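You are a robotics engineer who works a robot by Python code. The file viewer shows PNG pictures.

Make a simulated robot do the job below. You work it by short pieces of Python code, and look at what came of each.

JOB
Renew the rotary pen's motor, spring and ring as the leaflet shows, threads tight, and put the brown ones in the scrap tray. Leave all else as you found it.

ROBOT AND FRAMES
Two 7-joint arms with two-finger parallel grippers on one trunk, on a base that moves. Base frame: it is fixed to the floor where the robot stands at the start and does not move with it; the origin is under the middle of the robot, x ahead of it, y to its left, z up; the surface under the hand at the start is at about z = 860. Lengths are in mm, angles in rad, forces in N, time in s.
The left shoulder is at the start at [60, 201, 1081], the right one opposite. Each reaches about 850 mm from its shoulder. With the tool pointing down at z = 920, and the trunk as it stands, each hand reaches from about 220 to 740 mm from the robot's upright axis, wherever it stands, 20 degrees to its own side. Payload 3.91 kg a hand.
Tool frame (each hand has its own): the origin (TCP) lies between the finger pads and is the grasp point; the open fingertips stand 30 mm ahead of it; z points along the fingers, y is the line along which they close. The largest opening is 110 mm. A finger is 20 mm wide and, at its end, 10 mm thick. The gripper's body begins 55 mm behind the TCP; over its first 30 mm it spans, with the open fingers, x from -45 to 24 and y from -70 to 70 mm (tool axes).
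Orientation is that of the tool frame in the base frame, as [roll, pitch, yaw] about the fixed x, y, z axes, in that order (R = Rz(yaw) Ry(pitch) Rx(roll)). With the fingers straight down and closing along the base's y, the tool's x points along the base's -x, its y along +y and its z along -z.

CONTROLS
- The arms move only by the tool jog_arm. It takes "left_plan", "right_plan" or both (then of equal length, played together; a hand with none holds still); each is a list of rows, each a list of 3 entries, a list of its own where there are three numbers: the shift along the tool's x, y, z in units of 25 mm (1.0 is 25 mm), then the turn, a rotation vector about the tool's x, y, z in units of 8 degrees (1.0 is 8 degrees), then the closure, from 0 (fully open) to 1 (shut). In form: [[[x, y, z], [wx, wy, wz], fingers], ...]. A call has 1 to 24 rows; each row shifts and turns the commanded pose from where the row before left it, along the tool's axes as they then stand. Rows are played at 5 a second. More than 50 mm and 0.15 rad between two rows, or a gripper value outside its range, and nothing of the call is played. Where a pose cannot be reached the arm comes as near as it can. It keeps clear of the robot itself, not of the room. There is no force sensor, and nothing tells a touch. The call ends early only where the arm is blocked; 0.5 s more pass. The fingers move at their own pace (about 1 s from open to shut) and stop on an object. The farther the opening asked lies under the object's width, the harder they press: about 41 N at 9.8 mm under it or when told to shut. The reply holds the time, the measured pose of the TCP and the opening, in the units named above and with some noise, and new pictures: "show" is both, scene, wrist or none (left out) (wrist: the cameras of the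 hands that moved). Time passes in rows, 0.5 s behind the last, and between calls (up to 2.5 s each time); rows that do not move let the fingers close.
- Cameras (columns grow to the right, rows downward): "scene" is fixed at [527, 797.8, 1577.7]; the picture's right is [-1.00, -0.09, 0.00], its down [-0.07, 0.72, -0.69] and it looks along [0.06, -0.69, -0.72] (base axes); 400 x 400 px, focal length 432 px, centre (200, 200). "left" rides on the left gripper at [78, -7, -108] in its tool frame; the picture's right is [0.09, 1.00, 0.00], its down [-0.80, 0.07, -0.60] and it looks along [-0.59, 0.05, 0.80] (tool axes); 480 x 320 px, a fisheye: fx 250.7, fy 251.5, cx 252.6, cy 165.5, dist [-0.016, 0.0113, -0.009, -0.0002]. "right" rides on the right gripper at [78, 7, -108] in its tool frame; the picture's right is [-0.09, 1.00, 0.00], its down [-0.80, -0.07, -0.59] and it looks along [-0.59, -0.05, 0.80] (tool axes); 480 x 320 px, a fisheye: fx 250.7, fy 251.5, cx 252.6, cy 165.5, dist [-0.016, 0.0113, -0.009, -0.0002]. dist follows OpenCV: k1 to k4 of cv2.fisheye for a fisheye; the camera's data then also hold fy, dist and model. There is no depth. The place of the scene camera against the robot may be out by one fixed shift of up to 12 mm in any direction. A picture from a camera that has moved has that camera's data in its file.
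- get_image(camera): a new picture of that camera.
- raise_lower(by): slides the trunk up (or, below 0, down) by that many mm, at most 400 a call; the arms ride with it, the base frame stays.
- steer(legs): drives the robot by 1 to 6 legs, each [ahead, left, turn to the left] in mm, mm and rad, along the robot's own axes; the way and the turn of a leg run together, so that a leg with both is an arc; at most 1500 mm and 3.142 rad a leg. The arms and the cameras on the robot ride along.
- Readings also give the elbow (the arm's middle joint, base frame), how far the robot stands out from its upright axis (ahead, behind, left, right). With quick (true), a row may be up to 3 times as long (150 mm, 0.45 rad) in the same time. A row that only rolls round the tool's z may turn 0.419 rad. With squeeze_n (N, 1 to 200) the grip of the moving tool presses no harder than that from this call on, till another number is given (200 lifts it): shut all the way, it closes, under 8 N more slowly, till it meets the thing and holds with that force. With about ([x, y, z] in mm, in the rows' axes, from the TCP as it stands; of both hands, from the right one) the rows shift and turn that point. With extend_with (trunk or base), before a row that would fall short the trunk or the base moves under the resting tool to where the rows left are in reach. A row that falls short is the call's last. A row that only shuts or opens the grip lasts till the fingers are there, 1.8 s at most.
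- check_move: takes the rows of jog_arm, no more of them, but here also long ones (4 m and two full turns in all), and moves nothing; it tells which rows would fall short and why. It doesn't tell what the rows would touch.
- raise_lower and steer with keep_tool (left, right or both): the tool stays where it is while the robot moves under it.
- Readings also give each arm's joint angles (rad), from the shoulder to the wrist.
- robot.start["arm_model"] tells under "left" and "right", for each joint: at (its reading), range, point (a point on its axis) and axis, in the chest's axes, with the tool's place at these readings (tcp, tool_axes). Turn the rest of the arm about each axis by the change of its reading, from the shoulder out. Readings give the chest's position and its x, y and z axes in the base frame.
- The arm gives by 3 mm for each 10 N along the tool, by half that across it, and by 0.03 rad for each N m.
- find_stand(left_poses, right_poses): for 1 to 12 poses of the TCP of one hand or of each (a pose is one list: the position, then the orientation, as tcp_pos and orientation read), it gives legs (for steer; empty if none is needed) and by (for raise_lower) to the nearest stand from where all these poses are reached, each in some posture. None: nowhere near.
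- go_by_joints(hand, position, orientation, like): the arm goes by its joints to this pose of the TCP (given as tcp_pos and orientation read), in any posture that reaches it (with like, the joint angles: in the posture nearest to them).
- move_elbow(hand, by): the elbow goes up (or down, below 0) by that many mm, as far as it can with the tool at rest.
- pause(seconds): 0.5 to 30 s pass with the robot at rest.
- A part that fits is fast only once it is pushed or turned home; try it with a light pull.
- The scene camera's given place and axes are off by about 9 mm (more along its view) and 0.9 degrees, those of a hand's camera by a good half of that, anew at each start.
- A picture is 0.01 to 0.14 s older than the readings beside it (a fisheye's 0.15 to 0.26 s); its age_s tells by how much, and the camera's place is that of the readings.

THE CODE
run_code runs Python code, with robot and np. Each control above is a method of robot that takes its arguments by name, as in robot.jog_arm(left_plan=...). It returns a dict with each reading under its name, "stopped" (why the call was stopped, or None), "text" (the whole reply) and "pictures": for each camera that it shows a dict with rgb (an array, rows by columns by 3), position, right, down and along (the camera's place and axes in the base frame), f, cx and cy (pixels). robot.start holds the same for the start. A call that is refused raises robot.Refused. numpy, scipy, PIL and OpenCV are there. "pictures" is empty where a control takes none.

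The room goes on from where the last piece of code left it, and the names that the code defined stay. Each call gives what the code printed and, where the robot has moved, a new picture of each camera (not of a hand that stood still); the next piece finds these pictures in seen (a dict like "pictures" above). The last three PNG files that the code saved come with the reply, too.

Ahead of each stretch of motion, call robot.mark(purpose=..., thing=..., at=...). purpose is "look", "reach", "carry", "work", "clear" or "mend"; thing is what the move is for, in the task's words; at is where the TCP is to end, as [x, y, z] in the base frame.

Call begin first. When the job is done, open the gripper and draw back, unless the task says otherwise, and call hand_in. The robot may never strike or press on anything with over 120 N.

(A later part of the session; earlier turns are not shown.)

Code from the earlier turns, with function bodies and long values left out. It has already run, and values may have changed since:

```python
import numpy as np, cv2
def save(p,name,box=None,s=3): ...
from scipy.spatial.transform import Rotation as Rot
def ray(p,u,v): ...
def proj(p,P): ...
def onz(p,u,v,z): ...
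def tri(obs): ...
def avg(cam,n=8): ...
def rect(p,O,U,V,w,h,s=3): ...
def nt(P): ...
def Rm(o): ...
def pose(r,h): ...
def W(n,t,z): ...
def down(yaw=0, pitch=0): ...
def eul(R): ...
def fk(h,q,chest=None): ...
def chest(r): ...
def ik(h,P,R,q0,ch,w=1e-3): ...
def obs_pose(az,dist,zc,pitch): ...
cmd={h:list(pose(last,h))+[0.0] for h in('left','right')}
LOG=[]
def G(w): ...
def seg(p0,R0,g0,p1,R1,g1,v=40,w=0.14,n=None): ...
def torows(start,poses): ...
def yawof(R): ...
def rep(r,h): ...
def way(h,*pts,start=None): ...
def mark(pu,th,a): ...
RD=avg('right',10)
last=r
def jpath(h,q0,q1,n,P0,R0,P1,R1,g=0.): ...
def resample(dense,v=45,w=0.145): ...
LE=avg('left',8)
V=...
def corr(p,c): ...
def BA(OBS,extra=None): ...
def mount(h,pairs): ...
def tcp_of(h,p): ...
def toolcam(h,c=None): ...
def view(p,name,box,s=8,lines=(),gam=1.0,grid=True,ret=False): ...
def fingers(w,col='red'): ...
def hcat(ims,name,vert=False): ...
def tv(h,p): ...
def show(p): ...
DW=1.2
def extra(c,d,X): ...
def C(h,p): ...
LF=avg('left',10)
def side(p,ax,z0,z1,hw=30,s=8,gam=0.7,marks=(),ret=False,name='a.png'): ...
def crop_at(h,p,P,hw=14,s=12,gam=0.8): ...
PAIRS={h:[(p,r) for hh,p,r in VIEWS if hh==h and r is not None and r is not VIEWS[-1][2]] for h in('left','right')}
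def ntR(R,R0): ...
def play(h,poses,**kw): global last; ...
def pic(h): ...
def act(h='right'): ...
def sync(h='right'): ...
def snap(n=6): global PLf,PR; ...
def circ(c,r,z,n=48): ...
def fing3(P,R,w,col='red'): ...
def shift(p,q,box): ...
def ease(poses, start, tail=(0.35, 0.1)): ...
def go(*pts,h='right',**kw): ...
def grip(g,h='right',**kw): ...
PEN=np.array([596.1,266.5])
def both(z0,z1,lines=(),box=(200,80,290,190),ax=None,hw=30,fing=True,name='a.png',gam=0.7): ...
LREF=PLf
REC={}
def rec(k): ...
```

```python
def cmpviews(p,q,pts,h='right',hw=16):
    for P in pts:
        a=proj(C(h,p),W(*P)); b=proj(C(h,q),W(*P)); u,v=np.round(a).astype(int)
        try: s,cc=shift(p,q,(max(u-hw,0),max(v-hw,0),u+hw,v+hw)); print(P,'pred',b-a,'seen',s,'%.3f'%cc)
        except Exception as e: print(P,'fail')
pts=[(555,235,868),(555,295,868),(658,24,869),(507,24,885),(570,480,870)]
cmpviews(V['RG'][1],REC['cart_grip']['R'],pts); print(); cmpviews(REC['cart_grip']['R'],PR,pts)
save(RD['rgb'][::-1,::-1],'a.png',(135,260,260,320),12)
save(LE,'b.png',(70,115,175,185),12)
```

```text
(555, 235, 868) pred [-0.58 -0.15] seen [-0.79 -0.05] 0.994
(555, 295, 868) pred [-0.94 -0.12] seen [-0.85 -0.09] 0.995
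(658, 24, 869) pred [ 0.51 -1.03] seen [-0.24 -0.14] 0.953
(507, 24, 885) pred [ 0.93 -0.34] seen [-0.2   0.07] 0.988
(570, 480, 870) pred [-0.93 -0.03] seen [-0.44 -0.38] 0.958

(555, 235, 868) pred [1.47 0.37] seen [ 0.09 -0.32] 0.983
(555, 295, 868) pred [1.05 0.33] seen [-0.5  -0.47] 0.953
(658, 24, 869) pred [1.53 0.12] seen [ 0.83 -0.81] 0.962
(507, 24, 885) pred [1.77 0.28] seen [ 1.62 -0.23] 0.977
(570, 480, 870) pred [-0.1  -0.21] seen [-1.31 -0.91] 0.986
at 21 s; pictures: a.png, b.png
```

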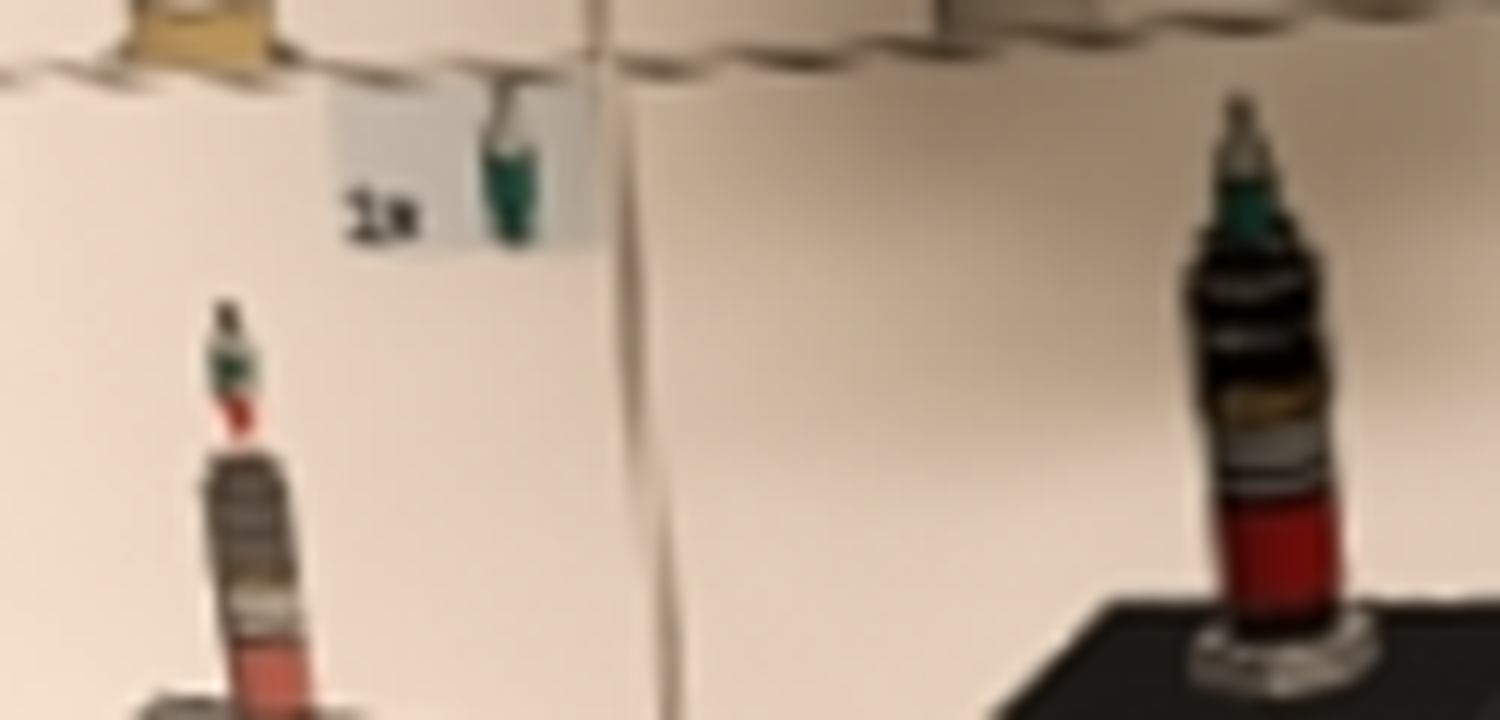

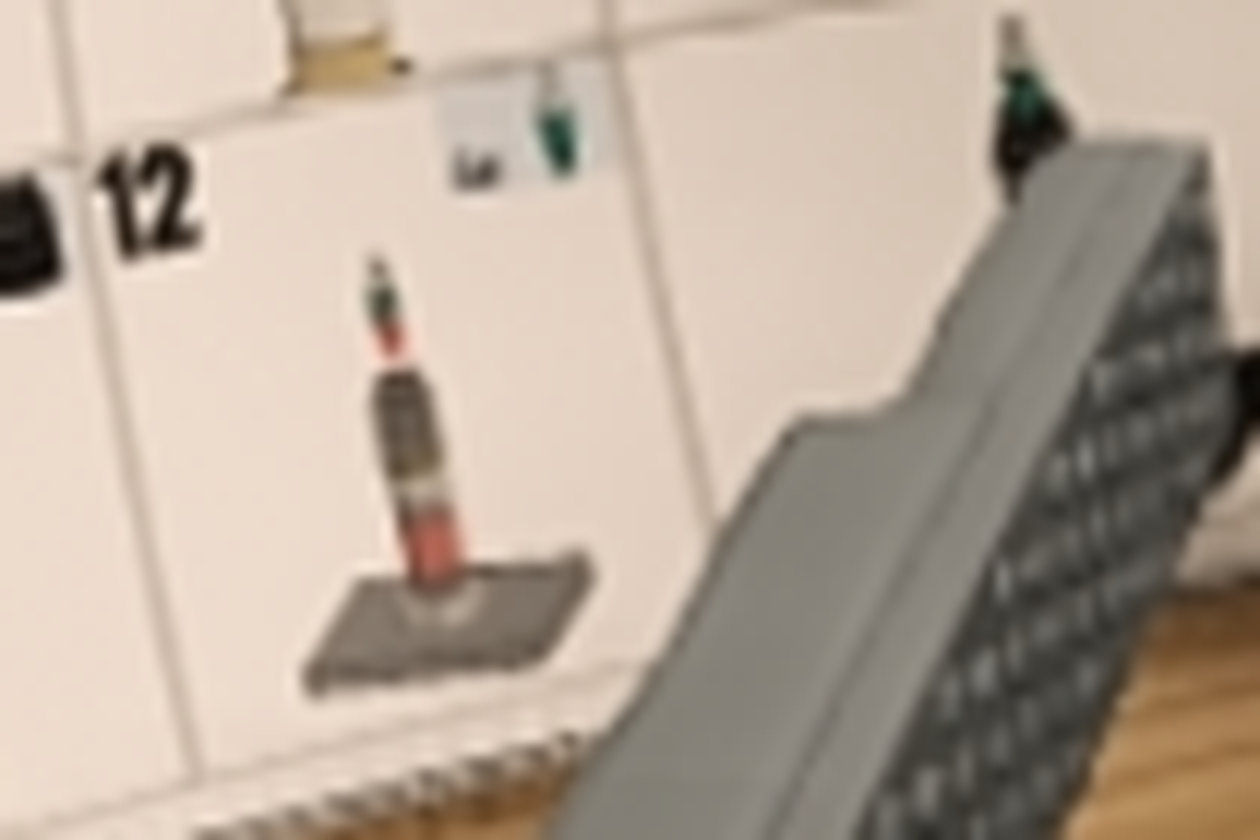

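```python
print(LOG[-2][2]['right_orientation'],LOG[-1][2]['right_orientation'],eul(cmd['right'][1]))
show(PR);show(pic('right'))
mark('work','cartridge',(*PEN,1034.7))
r=go(dict(d=(0,0,-4.5),n=2))
snap(); A1=PR; show(PR)
r=robot.pause(seconds=0.6); last=r
snap(); A2=PR; show(PR); print(nt(pose(r,'right')[0]),nt(tcp_of('right',PR)[0]),ntR(pose(r,'right')[1],cmd['right'][1]),ntR(tcp_of('right',PR)[1],cmd['right'][1]))
print(nt(pose(r,'left')[0]),nt(tcp_of('left',PLf)[0]))
cmpviews(A1,A2,pts); print(); cmpviews(REC['cart_grip']['R'],A2,pts)
for _,_,x in LOG[-4:]+[(0,0,r)]: print(x['right_joint angles'],x['left_joint angles'],x['chest position'],x['left_tcp_pos'])
```

```text
[3.141, -0.005, -3.138] [3.137, -0.008, -3.138] [np.float64(3.1415926535897927), np.float64(0.0), np.float64(-3.136877427872618)]
[ 555.9  169.  1146.8] [ 0.5862 -0.0493 -0.8087] [0.0861 0.9963 0.0016]
[ 555.9  169.  1146.8] [ 0.5862 -0.0493 -0.8087] [0.0861 0.9963 0.0016]
r t 22.2 at [ 597.04  268.18 1036.63] err [1.01 1.39 1.93] rot [ 0.2  6.  -1.1] yaw 9.9 w 11.7 q7 0.291 rd [-1.    0.62 -1.33] 
[ 556.6  170.  1145.3] [ 0.5878 -0.0492 -0.8076] [0.0852 0.9964 0.0012]
[ 556.6  170.  1145.3] [ 0.5877 -0.0492 -0.8076] [0.085  0.9964 0.001 ]
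[ 596.02  268.89 1035.3 ] [ 597.03  268.17 1036.63] [-0.11  4.04 -2.12] [ 0.07  6.11 -0.9 ]
[521.58 324.31 955.8 ] [520.07 324.99 954.98]
(555, 235, 868) pred [0.05 0.02] seen [-0.05 -0.01] 1.000
(555, 295, 868) pred [0.04 0.04] seen [-0.02 -0.01] 1.000
(658, 24, 869) pred [ 0.02 -0.01] seen [0.01 0.01] 0.993
(507, 24, 885) pred [ 0.04 -0.02] seen [-0.05 -0.06] 0.999
(570, 480, 870) pred [0.03 0.06] seen [-0.03 -0.03] 1.000

(555, 235, 868) pred [ 0.43 -0.43] seen [-0.06  0.25] 0.993
(555, 295, 868) pred [ 0.34 -0.46] seen [-0.09  0.25] 0.993
(658, 24, 869) pred [ 0.35 -0.31] seen [0.16 0.13] 0.981
(507, 24, 885) pred [ 0.49 -0.34] seen [0.37 0.1 ] 0.980
(570, 480, 870) pred [ 0.07 -0.54] seen [0.06 0.19] 0.993
[-0.503, 0.744, -0.173, 1.335, -0.22, 1.208, 0.291] [0.447, 1.265, 0.489, 2.258, 2.37, 1.326, -0.836] [128.0, 301.9, 1079.7] [568.9, 231.5, 955.8]
[-0.503, 0.745, -0.173, 1.33, -0.22, 1.213, 0.291] [0.447, 1.267, 0.487, 2.258, 2.37, 1.326, -0.836] [127.9, 301.9, 1079.7] [568.9, 231.5, 955.8]
[-0.504, 0.744, -0.173, 1.323, -0.22, 1.223, 0.29] [0.447, 1.265, 0.489, 2.258, 2.372, 1.326, -0.836] [128.1, 301.8, 1079.7] [568.9, 231.5, 955.9]
[-0.504, 0.745, -0.173, 1.33, -0.22, 1.213, 0.291] [0.447, 1.267, 0.487, 2.258, 2.37, 1.326, -0.836] [127.9, 301.8, 1079.7] [568.8, 231.5, 955.8]
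[-0.504, 0.745, -0.173, 1.33, -0.22, 1.215, 0.291] [0.447, 1.267, 0.487, 2.258, 2.37, 1.326, -0.836] [127.9, 301.8, 1079.7] [568.9, 231.5, 955.8]
at 23 s; pictures: scene, right
```

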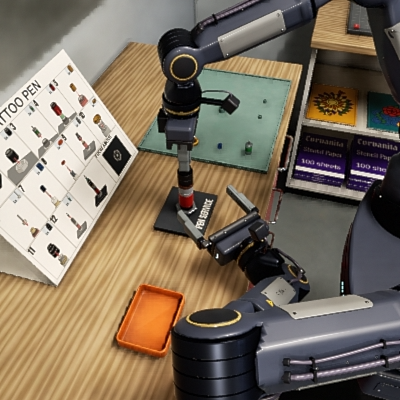

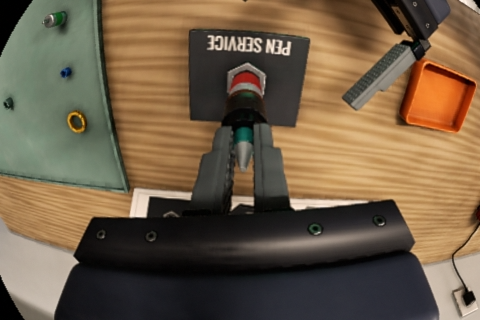

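```python
cmd['right'][1]=Rot.from_rotvec(W(0.8,5.5,-1.1)/1000).as_matrix()@cmd['right'][1]
cmd['right'][0]=cmd['right'][0]+W(0.3,1.1,0.2)
PEN=nt(cmd['right'][0])[:2]; print(nt(cmd['right'][0]))
def rolls(y0,y1,z0,z1,g,step=20,ax=None):
    ax=nt(cmd['right'][0])[:2] if ax is None else ax
    n=int(np.ceil(abs(y1-y0)/step-1e-6)); return [(W(*ax,z0+(z1-z0)*s),down(y0+(y1-y0)*s),g) for s in np.arange(1,n+1)/n]
mark('work','cartridge',(*PEN,1034.9))
z=nt(cmd['right'][0])[2]
r=play('right',ease(rolls(10,55,z,z,1.0,step=8),cmd['right']))
snap()
def sides(L,z0,z1,s=5,hw=25): return [side(C('left',x if 'rgb' in x else x['L']),PEN,z0,z1,hw,s,ret=True) for x in L]
hcat(sides([REC['cart_grip'],PLf],870,1050)+[view(PR,'',(195,50,295,190),6,gam=.6,ret=True)],'a.png')
```

```text
[ 596.33  267.89 1034.9 ]
r t 24.5 at [ 595.67  268.65 1035.32] err [-0.64  0.77  0.42] rot [-1.7 -0.5 -7.3] yaw 54.6 w 11.6 q7 -0.408 rd [ 0.52 -0.13  0.08]
at 25 s; pictures: scene, right, a.png
```

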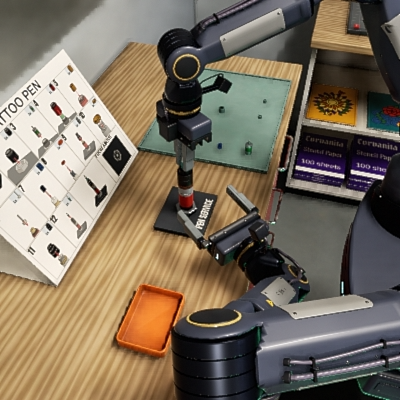

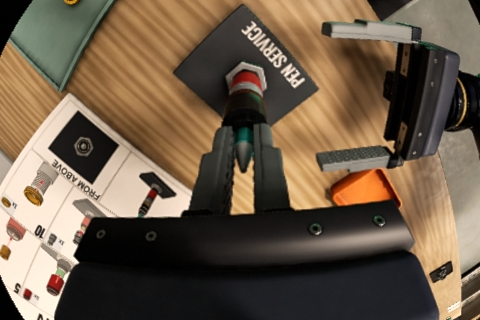

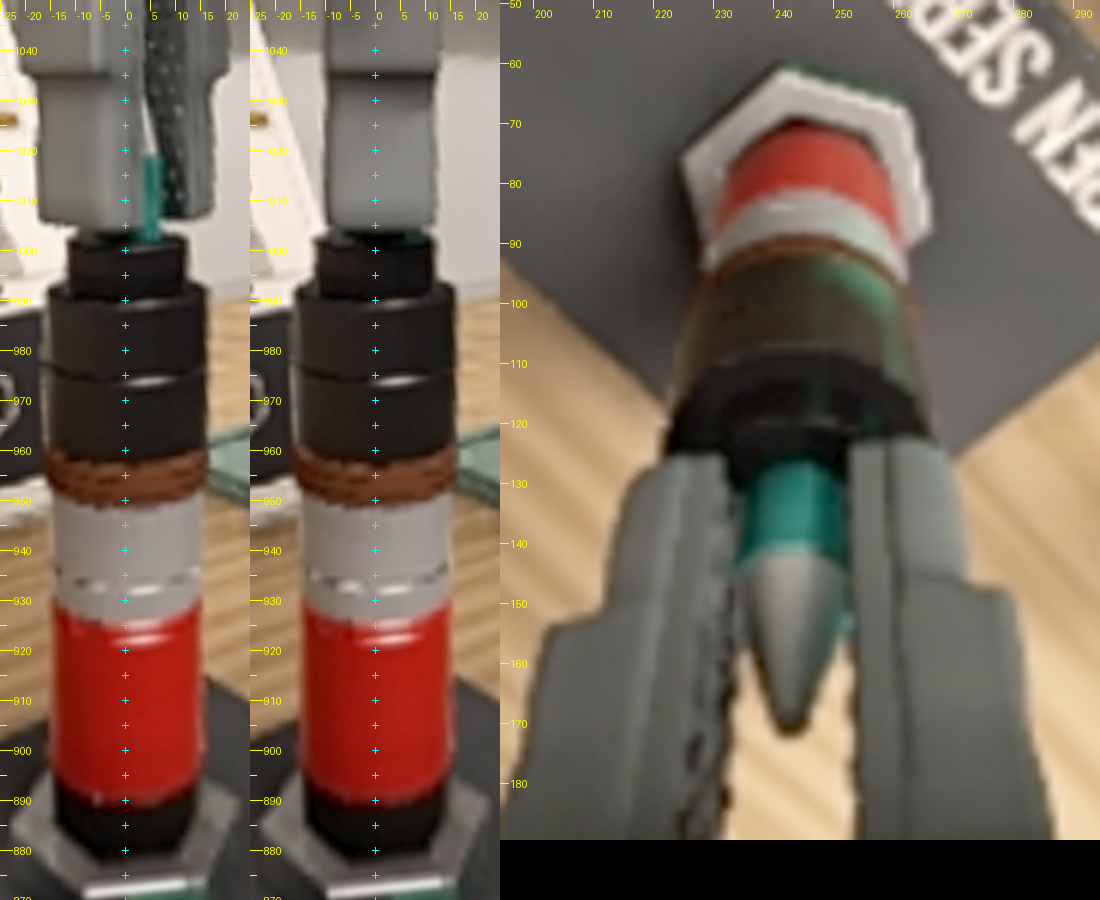

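```python
mark('work','cartridge',(*PEN,1039))
r=play('right',ease(rolls(55,115,z,z,1.0,step=10),cmd['right']))
snap(); A1=PLf; V['RH']=('right',PR)
r=go(dict(d=(0,0,4),n=2))
snap()
hcat(sides([REC['cart_grip'],A1,PLf],870,1050)+[view(PR,'',(195,50,295,190),6,gam=.6,ret=True)],'a.png')
```

```text
r t 26.3 at [ 595.73  267.62 1037.3 ] err [-0.56 -0.25  2.4 ] rot [ 0.  -0.2 -0.2] yaw 115.0 w 11.8 q7 -1.365 rd [ 0.58  0.71 -1.6 ] 
r t 27.1 at [ 595.9   266.08 1038.35] err [-0.39 -1.79 -0.55] rot [-0.9  0.5 -2.9] yaw 114.8 w 11.8 q7 -1.361 rd [-0.18  1.54 -0.05]
at 27 s; pictures: scene, right, a.png
```

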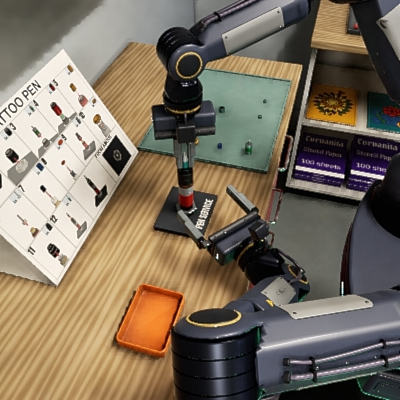

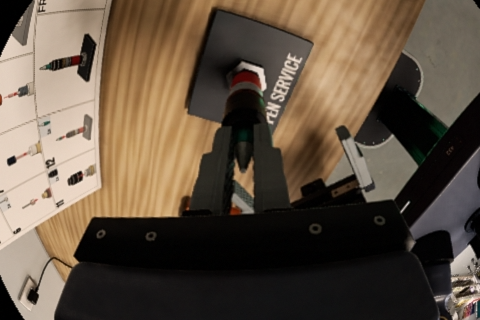

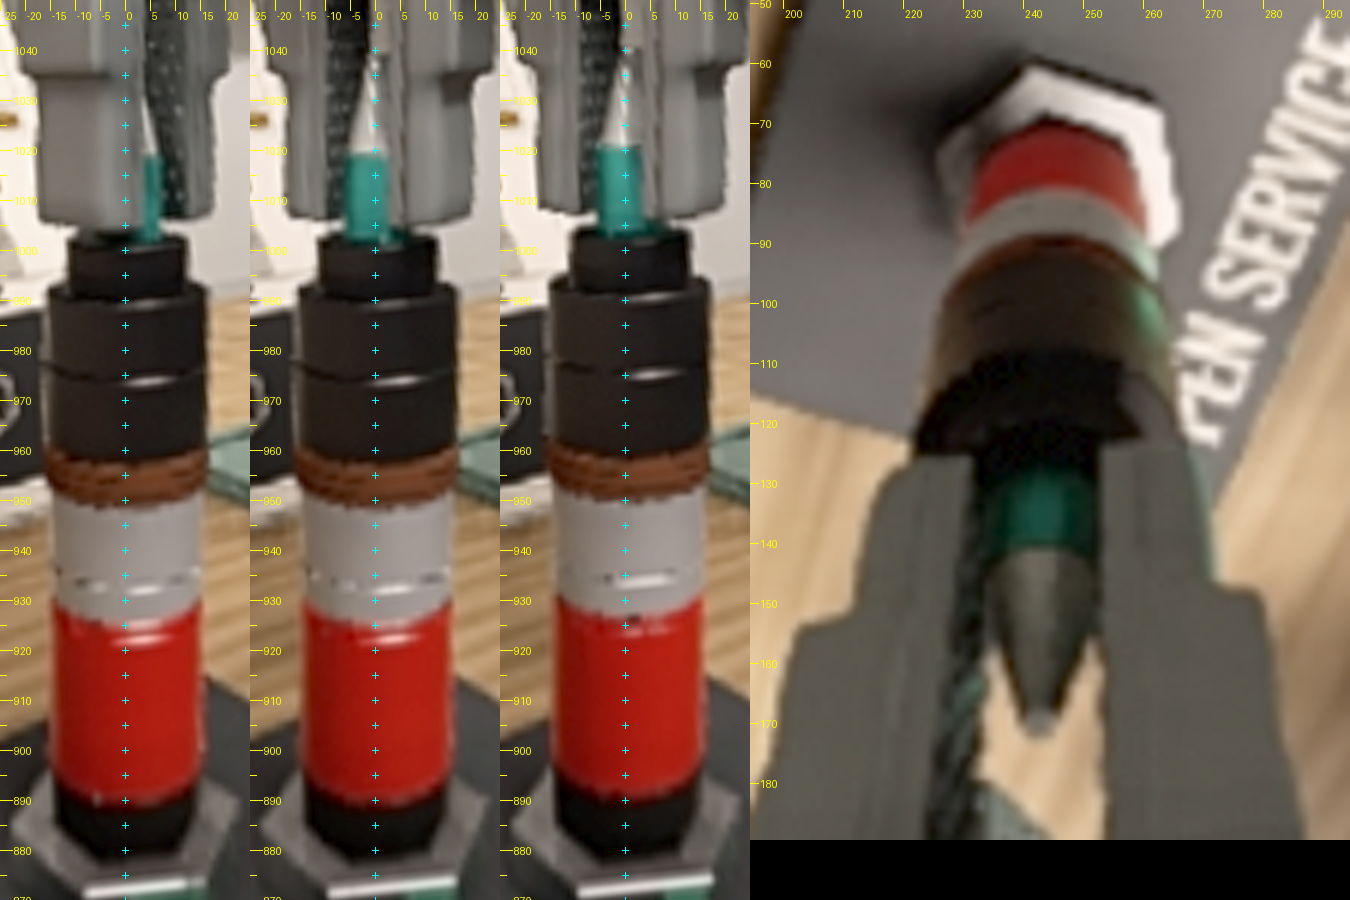

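```python
def play2(pl,pr,**kw):
    global last
    n=max(len(pl),len(pr)); pl=list(pl)+[pl[-1]]*(n-len(pl)); pr=list(pr)+[pr[-1]]*(n-len(pr))
    for i in range(0,n,24):
        r=robot.jog_arm(left_plan=torows(cmd['left'],pl[i:i+24]),right_plan=torows(cmd['right'],pr[i:i+24]),show='wrist',**kw); last=r
        for h,pp in(('left',pl),('right',pr)):
            cmd[h]=list(pp[i:i+24][-1]); p=r['pictures'][h]; PAIRS[h].append((p,r)); P,R=tcp_of(h,p); LOG.append((h,tuple(cmd[h]),r))
            print(h[0],'t',r['time'],'at',nt(P),'err',nt(P-cmd[h][0]),'rot',np.round(ntR(R,cmd[h][1]),1),'w',r[h+'_grip_width'],'rd',nt(pose(r,h)[0]-P),r['stopped'] or '')
        if r['stopped']: print(r['text']); raise RuntimeError('stopped')
    return r
OBSP=[np.copy(cmd['left'][0]),np.copy(cmd['left'][1])]
Pl,Rl=tcp_of('left',PLf)
print('pen in left tool',Rl.T@(W(*PEN,974)-Pl), cmd['left'][1].T@(W(*PEN,974)-cmd['left'][0]))
d=Rl.T@(W(*PEN,974)-Pl)-np.array([0,0,20])
HOLD1=cmd['left'][0]+cmd['left'][1]@d; print(nt(HOLD1))
mark('reach','rotary pen',nt(HOLD1))
pr=ease(way('right',dict(d=(0,0,-4),n=2)),cmd['right'])
pl=ease(way('left',dict(p=nt(HOLD1),g=G(46),v=16)),cmd['left'])
r=play2(pl,pr)
snap()
w=r['left_grip_width']
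view(tv('left',PLf),'a.png',(170,20,330,210),6,fingers(w+DW)+[([(x,0,20) for x in(-80,0,60)],'cyan')],0.7)
```

```text
pen in left tool [ 8.83 -2.19 96.6 ] [ 9.34 -1.52 95.66]
[581.82 280.05 971.51]
l t 29.7 at [581.13 280.56 971.5 ] err [-0.67  0.52 -0.01] rot [-3.7  3.7 -3.2] w 45.5 rd [ 0.81 -0.59  1.1 ] 
r t 29.7 at [ 596.71  268.36 1035.5 ] err [0.42 0.49 0.6 ] rot [-2.6 -0.5 -2.8] w 11.8 rd [-0.94 -0.93  0.7 ]
at 30 s; pictures: scene, left, a.png
```

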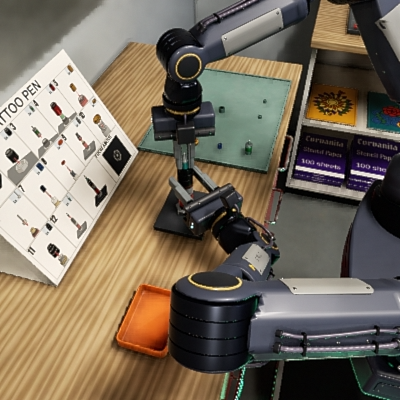

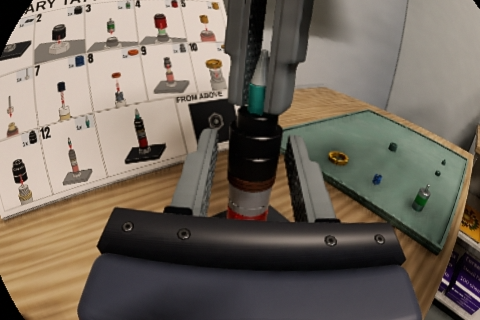

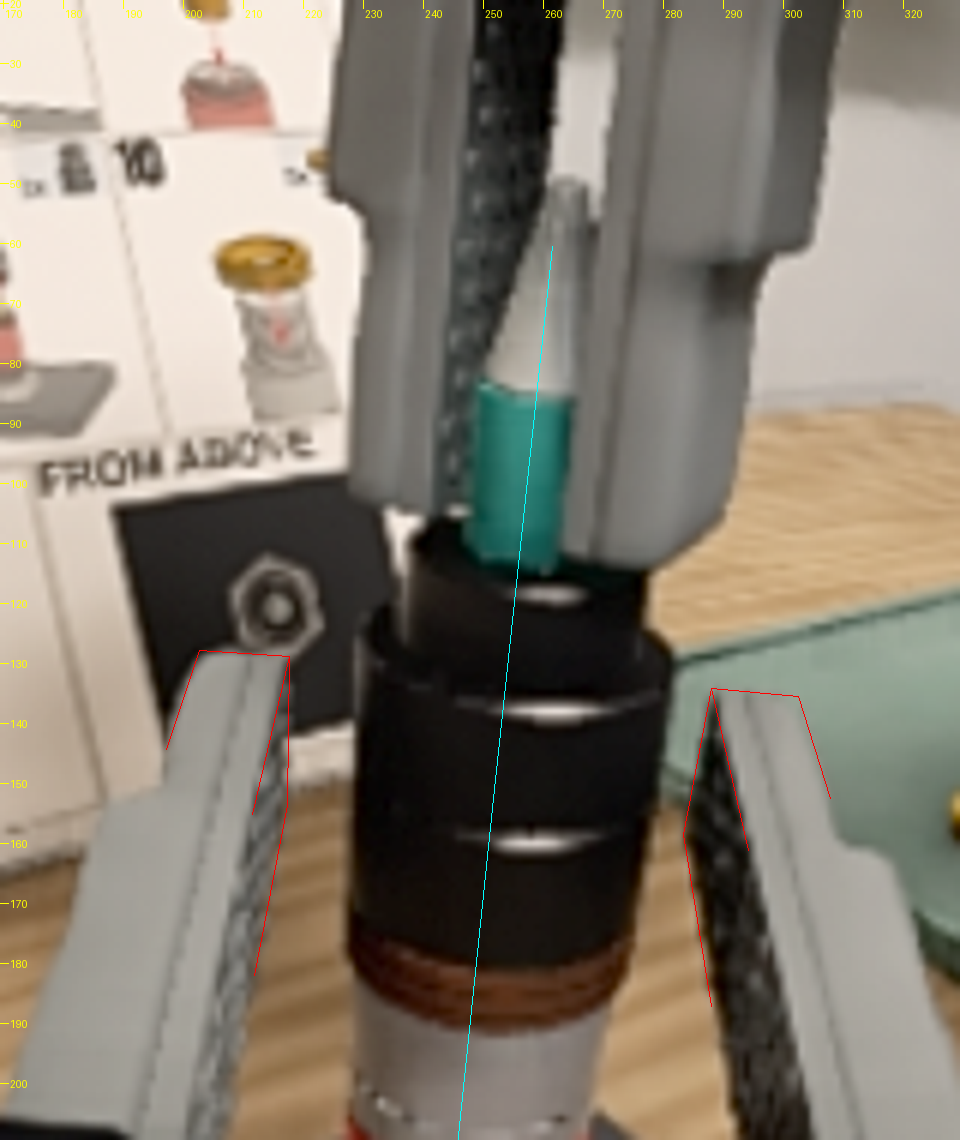

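```python
mark('work','cartridge',(*PEN,1046))
p=cmd['left'][0]+0.7*cmd['left'][1][:,1]
r=play('left',[(p,cmd['left'][1],G(40)),(p,cmd['left'][1],1.0)],squeeze_n=35)
HOLD1=p
snap(); A1=PLf
r=go(dict(d=(0,0,11),n=5))
snap()
hcat([view(x,'',(200,20,310,210),6,gam=.7,ret=True) for x in(A1,PLf)],'a.png')
print(r['left_grip_width'],nt(pose(r,'left')[0]))
```

```text
l t 31.3 at [578.48 278.86 970.32] err [-2.9  -0.62 -1.18] rot [-1.5 -0.9 -3.5] yaw -38.5 w 31.5 q7 -0.78 rd [ 1.65 -0.11  1.18] 
r t 32.8 at [ 596.43  267.55 1041.79] err [ 0.14 -0.32 -4.11] rot [-1.   2.2 -4.8] yaw 114.7 w 11.8 q7 -1.363 rd [ 0.63 -0.6  -0.39] 
31.5 [581.63 280.63 976.5 ]
at 33 s; pictures: scene, right, left, a.png
```

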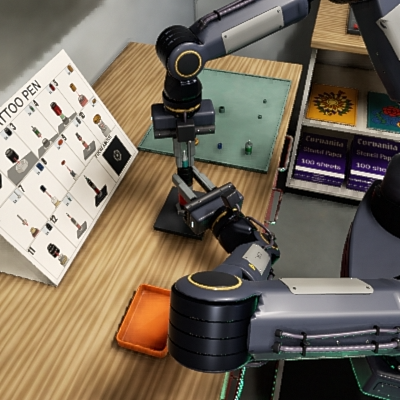

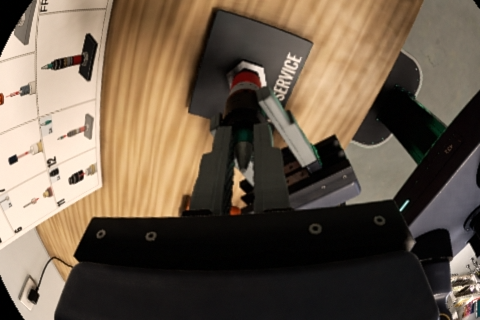

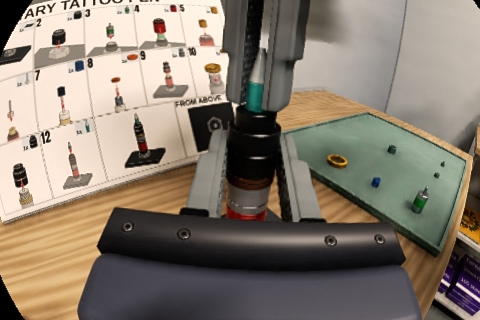

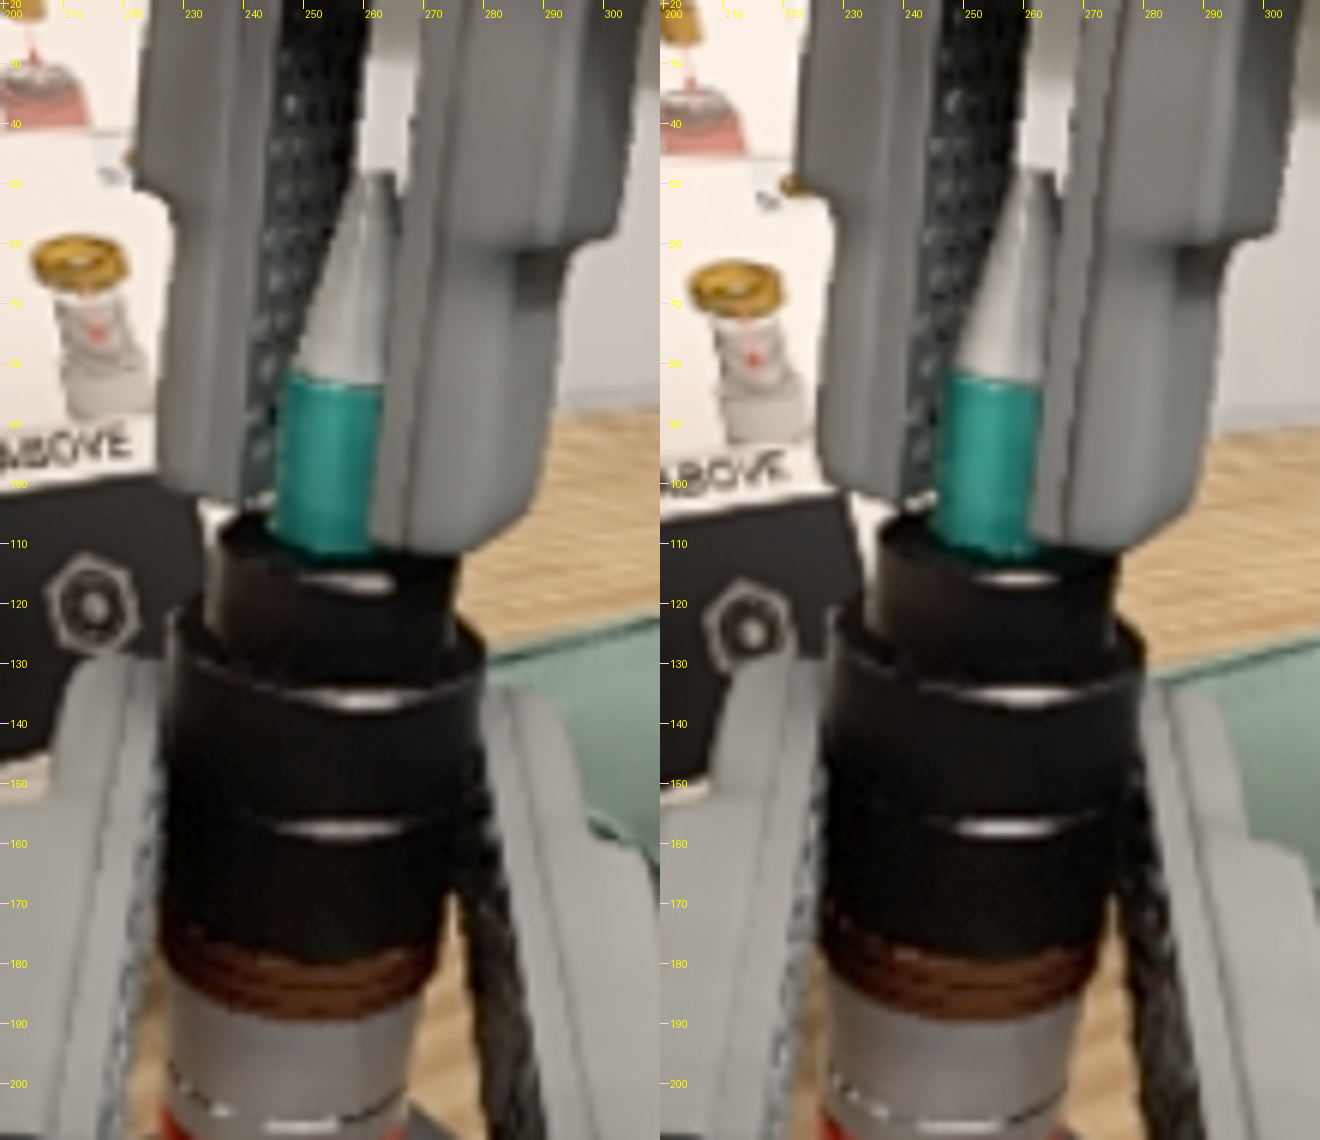

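```python
mark('work','cartridge',(*PEN,1049))
r=play2(ease(way('left',dict(d=(0,0,-6),n=4)),cmd['left']),ease(way('right',dict(d=(0,0,3),n=4)),cmd['right']))
snap()
hcat([view(x,'',(200,20,310,210),6,gam=.7,ret=True) for x in(A1,PLf)],'a.png')
```

```text
l t 34.1 at [579.44 279.14 973.87] err [-1.93 -0.34  8.36] rot [-14.8 -26.1  -8.5] w 31.5 rd [ 1.77 -0.21  2.13] 
r t 34.1 at [ 596.74  265.82 1045.39] err [ 0.45 -2.05 -3.51] rot [-2.2 -1.9 -2.1] w 11.9 rd [-0.43  2.   -1.39]
at 34 s; pictures: scene, right, a.png
```

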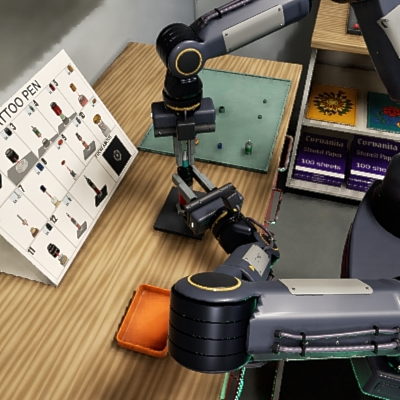

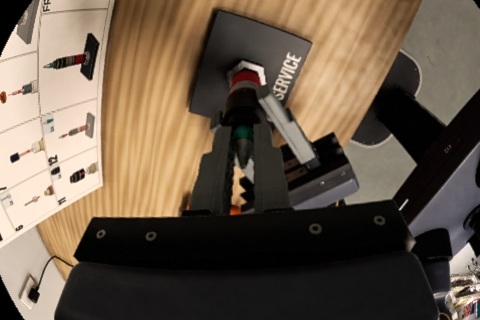

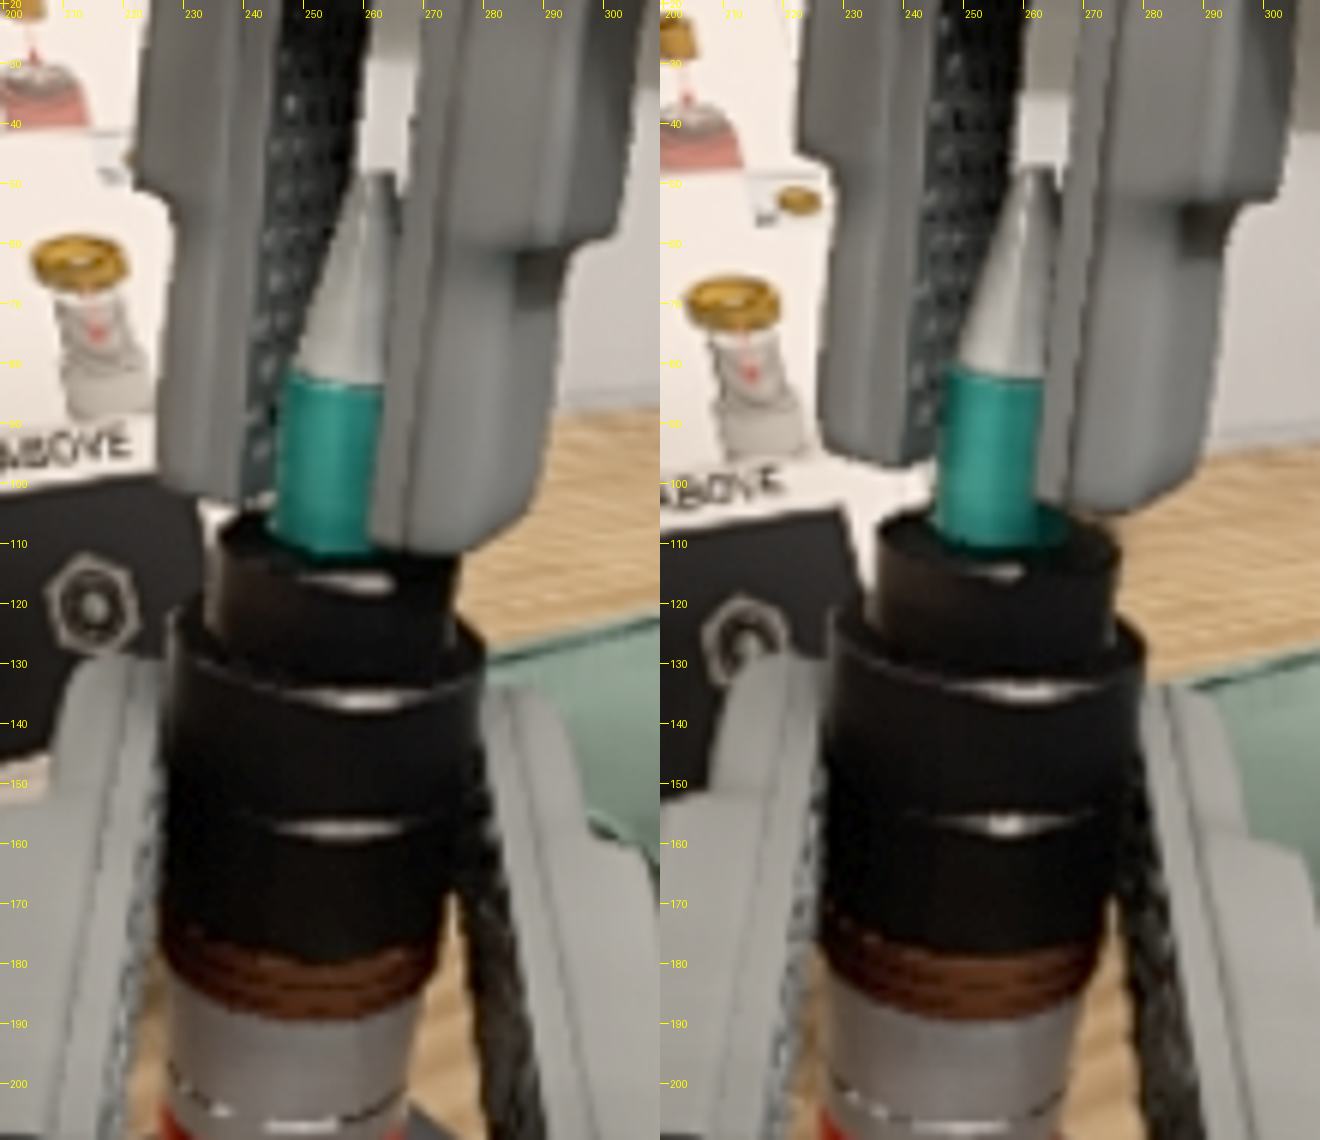

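```python
mark('mend','cartridge',(*PEN,1035))
r=play2(ease(way('left',dict(d=(0,0,6),n=3)),cmd['left']),ease(way('right',dict(d=(0,0,-10),n=3)),cmd['right']))
z=nt(cmd['right'][0])[2]; print(z)
g=G(24)
r=play('right',[(cmd['right'][0],cmd['right'][1],g)]+ease(rolls(115,-65,z,1034.5,g,step=22.5),cmd['right']),squeeze_n=200)
snap(); A0=PLf; V['RI']=('right',PR)
r=grip(1.0)
snap(); A1=PLf
hcat([view(x,'',(200,20,310,210),5,gam=.7,ret=True) for x in(A0,A1)]+[view(PR,'',(195,50,295,190),6,gam=.6,ret=True)],'a.png')
```

```text
l t 35.2 at [579.2 279.6 972.8] err [-2.17  0.11  1.29] rot [ -5.9  -9.3 -10.7] w 31.5 rd [ 2.35 -0.3  -1.2 ] 
r t 35.2 at [ 596.59  267.24 1042.43] err [ 0.3  -0.63  3.53] rot [-0.7 -4.7 -3. ] w 11.9 rd [-0.09  0.01  0.07] 
1038.9
r t 38.2 at [ 594.73  267.55 1035.99] err [-1.55 -0.31  1.49] rot [-2.7  0.3 -2. ] yaw -65.1 w 24.3 q7 1.466 rd [ 1.05  0.39 -1.49] 
r t 39.0 at [ 595.1   267.53 1036.48] err [-1.17 -0.34  1.98] rot [-2.7  0.8 -1.8] yaw -65.1 w 11.4 q7 1.466 rd [ 1.09 -0.22 -0.48]
at 39 s; pictures: scene, right, left, a.png
```

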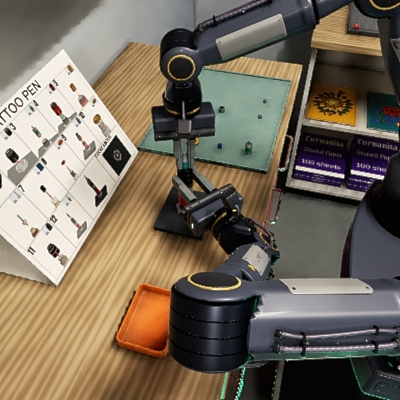

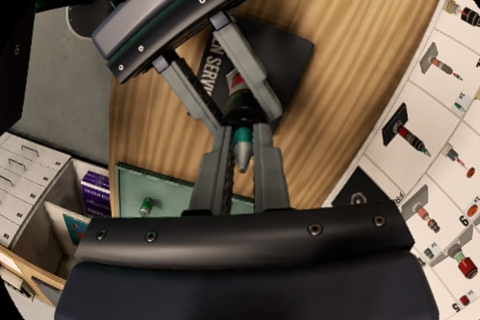

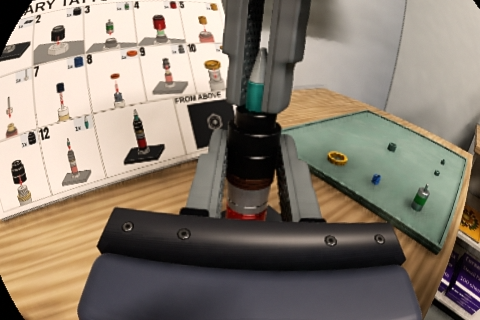

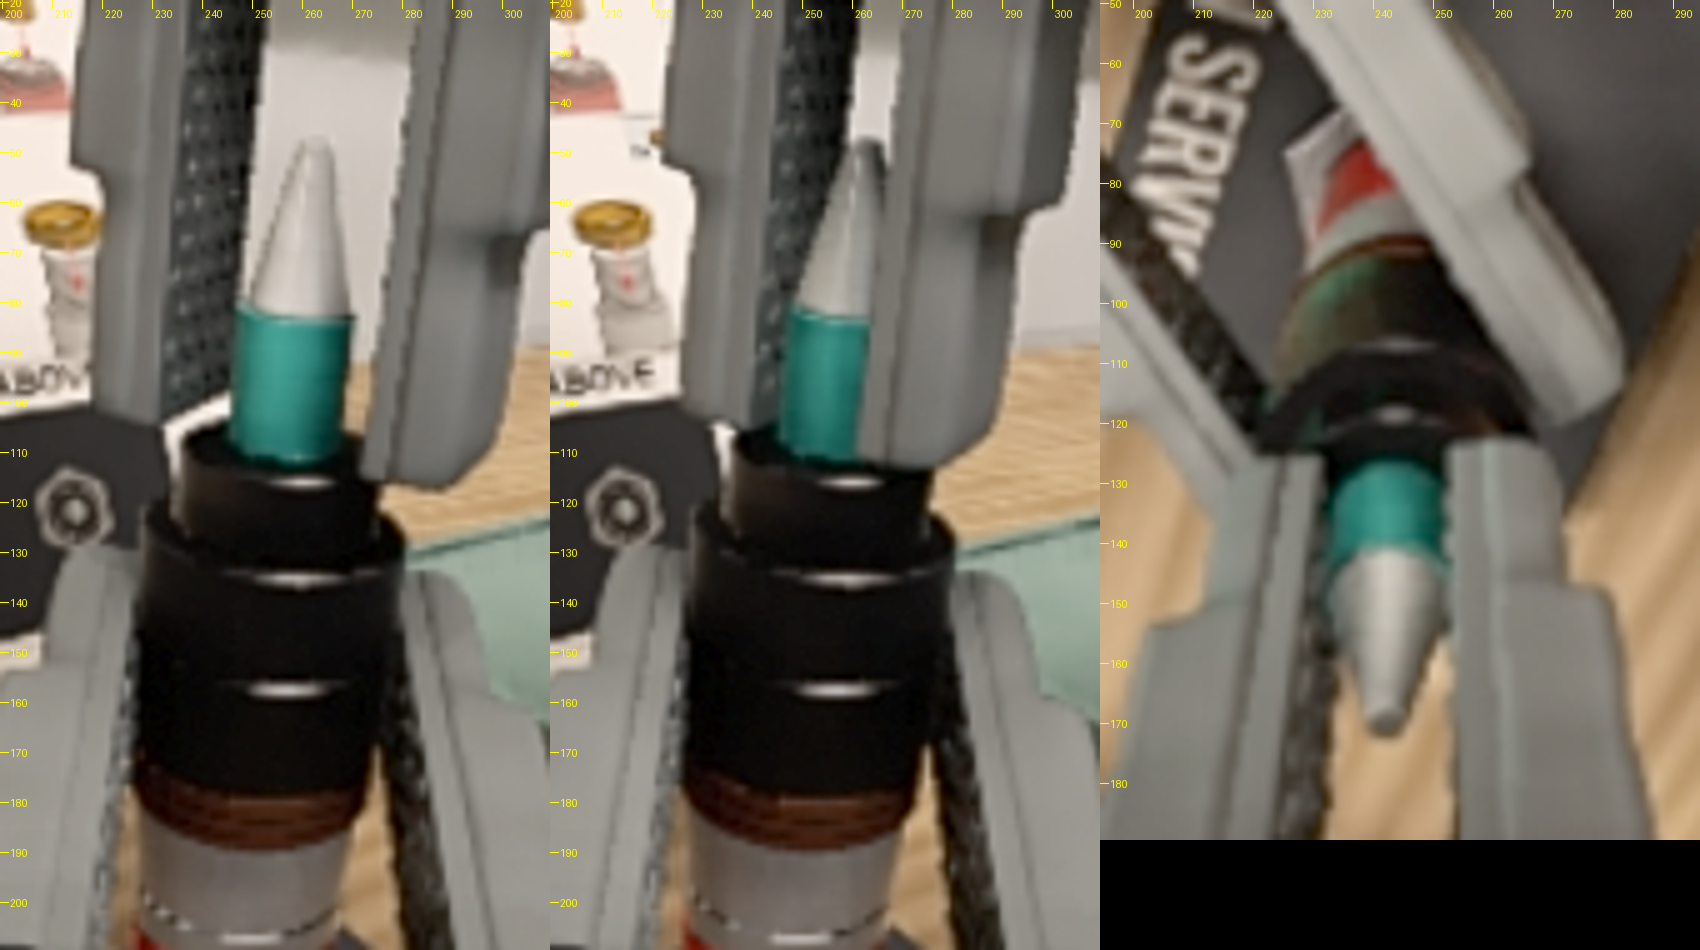

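```python
mark('work','cartridge',(*PEN,1038))
r=play('right',ease(rolls(-65,115,1034.5,1038.5,1.0,step=12),cmd['right']))
snap(); A2=PLf
print(shift(A1,A2,(246,72,262,92)),shift(A1,A2,(232,128,276,192)),shift(A1,A2,(170,50,220,140)))
hcat([view(x,'',(200,20,310,210),5,gam=.7,ret=True) for x in(A1,A2)]+[view(PR,'',(195,50,295,190),6,gam=.6,ret=True)],'a.png')
```

```text
r t 42.6 at [ 595.78  268.18 1039.56] err [-0.48  0.33  1.06] rot [ 4.7  0.6 -2. ] yaw 114.9 w 11.4 q7 -1.36 rd [-0.23 -1.29  0.54] 
(array([ 1.26, -7.79], dtype=float32), 0.9732942896573064) (array([0.28, 0.05], dtype=float32), 0.9733519437566127) (array([ 0.08, -0.88], dtype=float32), 0.9904347411635578)
at 43 s; pictures: scene, right, a.png
```

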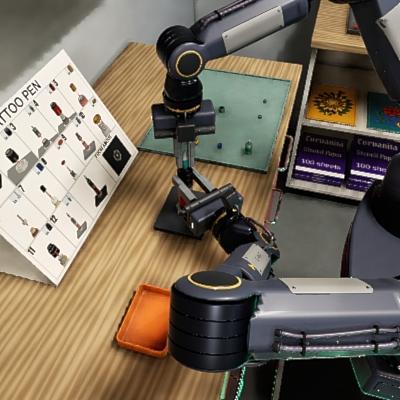

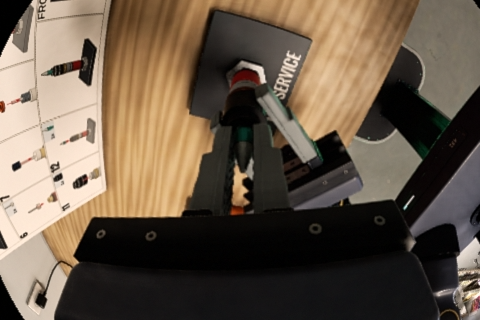

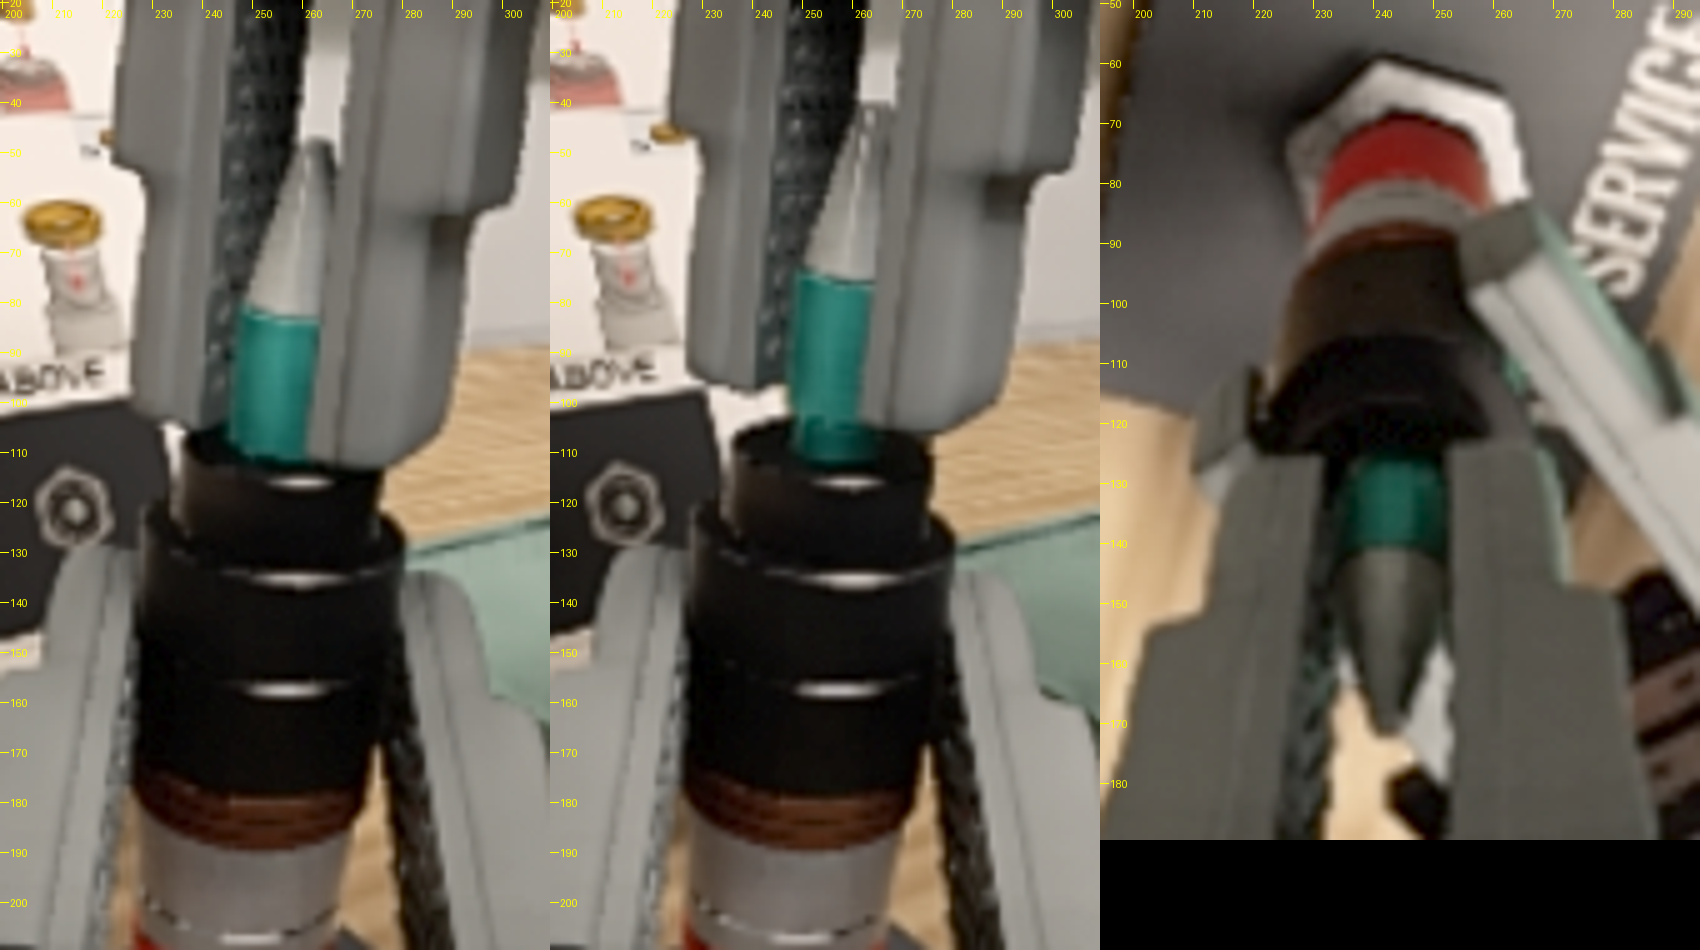

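```python
mark('work','cartridge',(*PEN,1062))
r=go(dict(d=(0,0,9),n=3))
snap(); A3=PLf
s1=shift(A2,A3,(170,50,220,140))[0]; print(s1)
if abs(s1[1])<1.2:
    r=go(dict(d=(0,0,14),n=3)); rec('cart_out')
hcat([view(x,'',(200,0,310,190),5,gam=.6,ret=True) for x in(A3,PLf)]+[view(PR,'',(195,50,295,190),6,gam=.5,ret=True)],'a.png')
```

```text
r t 43.9 at [ 596.01  266.85 1047.86] err [-0.24 -1.01  0.36] rot [ 5.3 -1.2 -3.4] yaw 114.8 w 11.4 q7 -1.361 rd [0.59 0.42 0.74] 
[ 0.03 -0.07]
r t 45.1 at [ 596.43  267.63 1062.45] err [ 0.18 -0.22  0.95] rot [ 4.9 -0.2 -5.4] yaw 114.7 w 11.4 q7 -1.368 rd [-0.42 -1.07 -0.05]
at 45 s; pictures: scene, right, a.png
```

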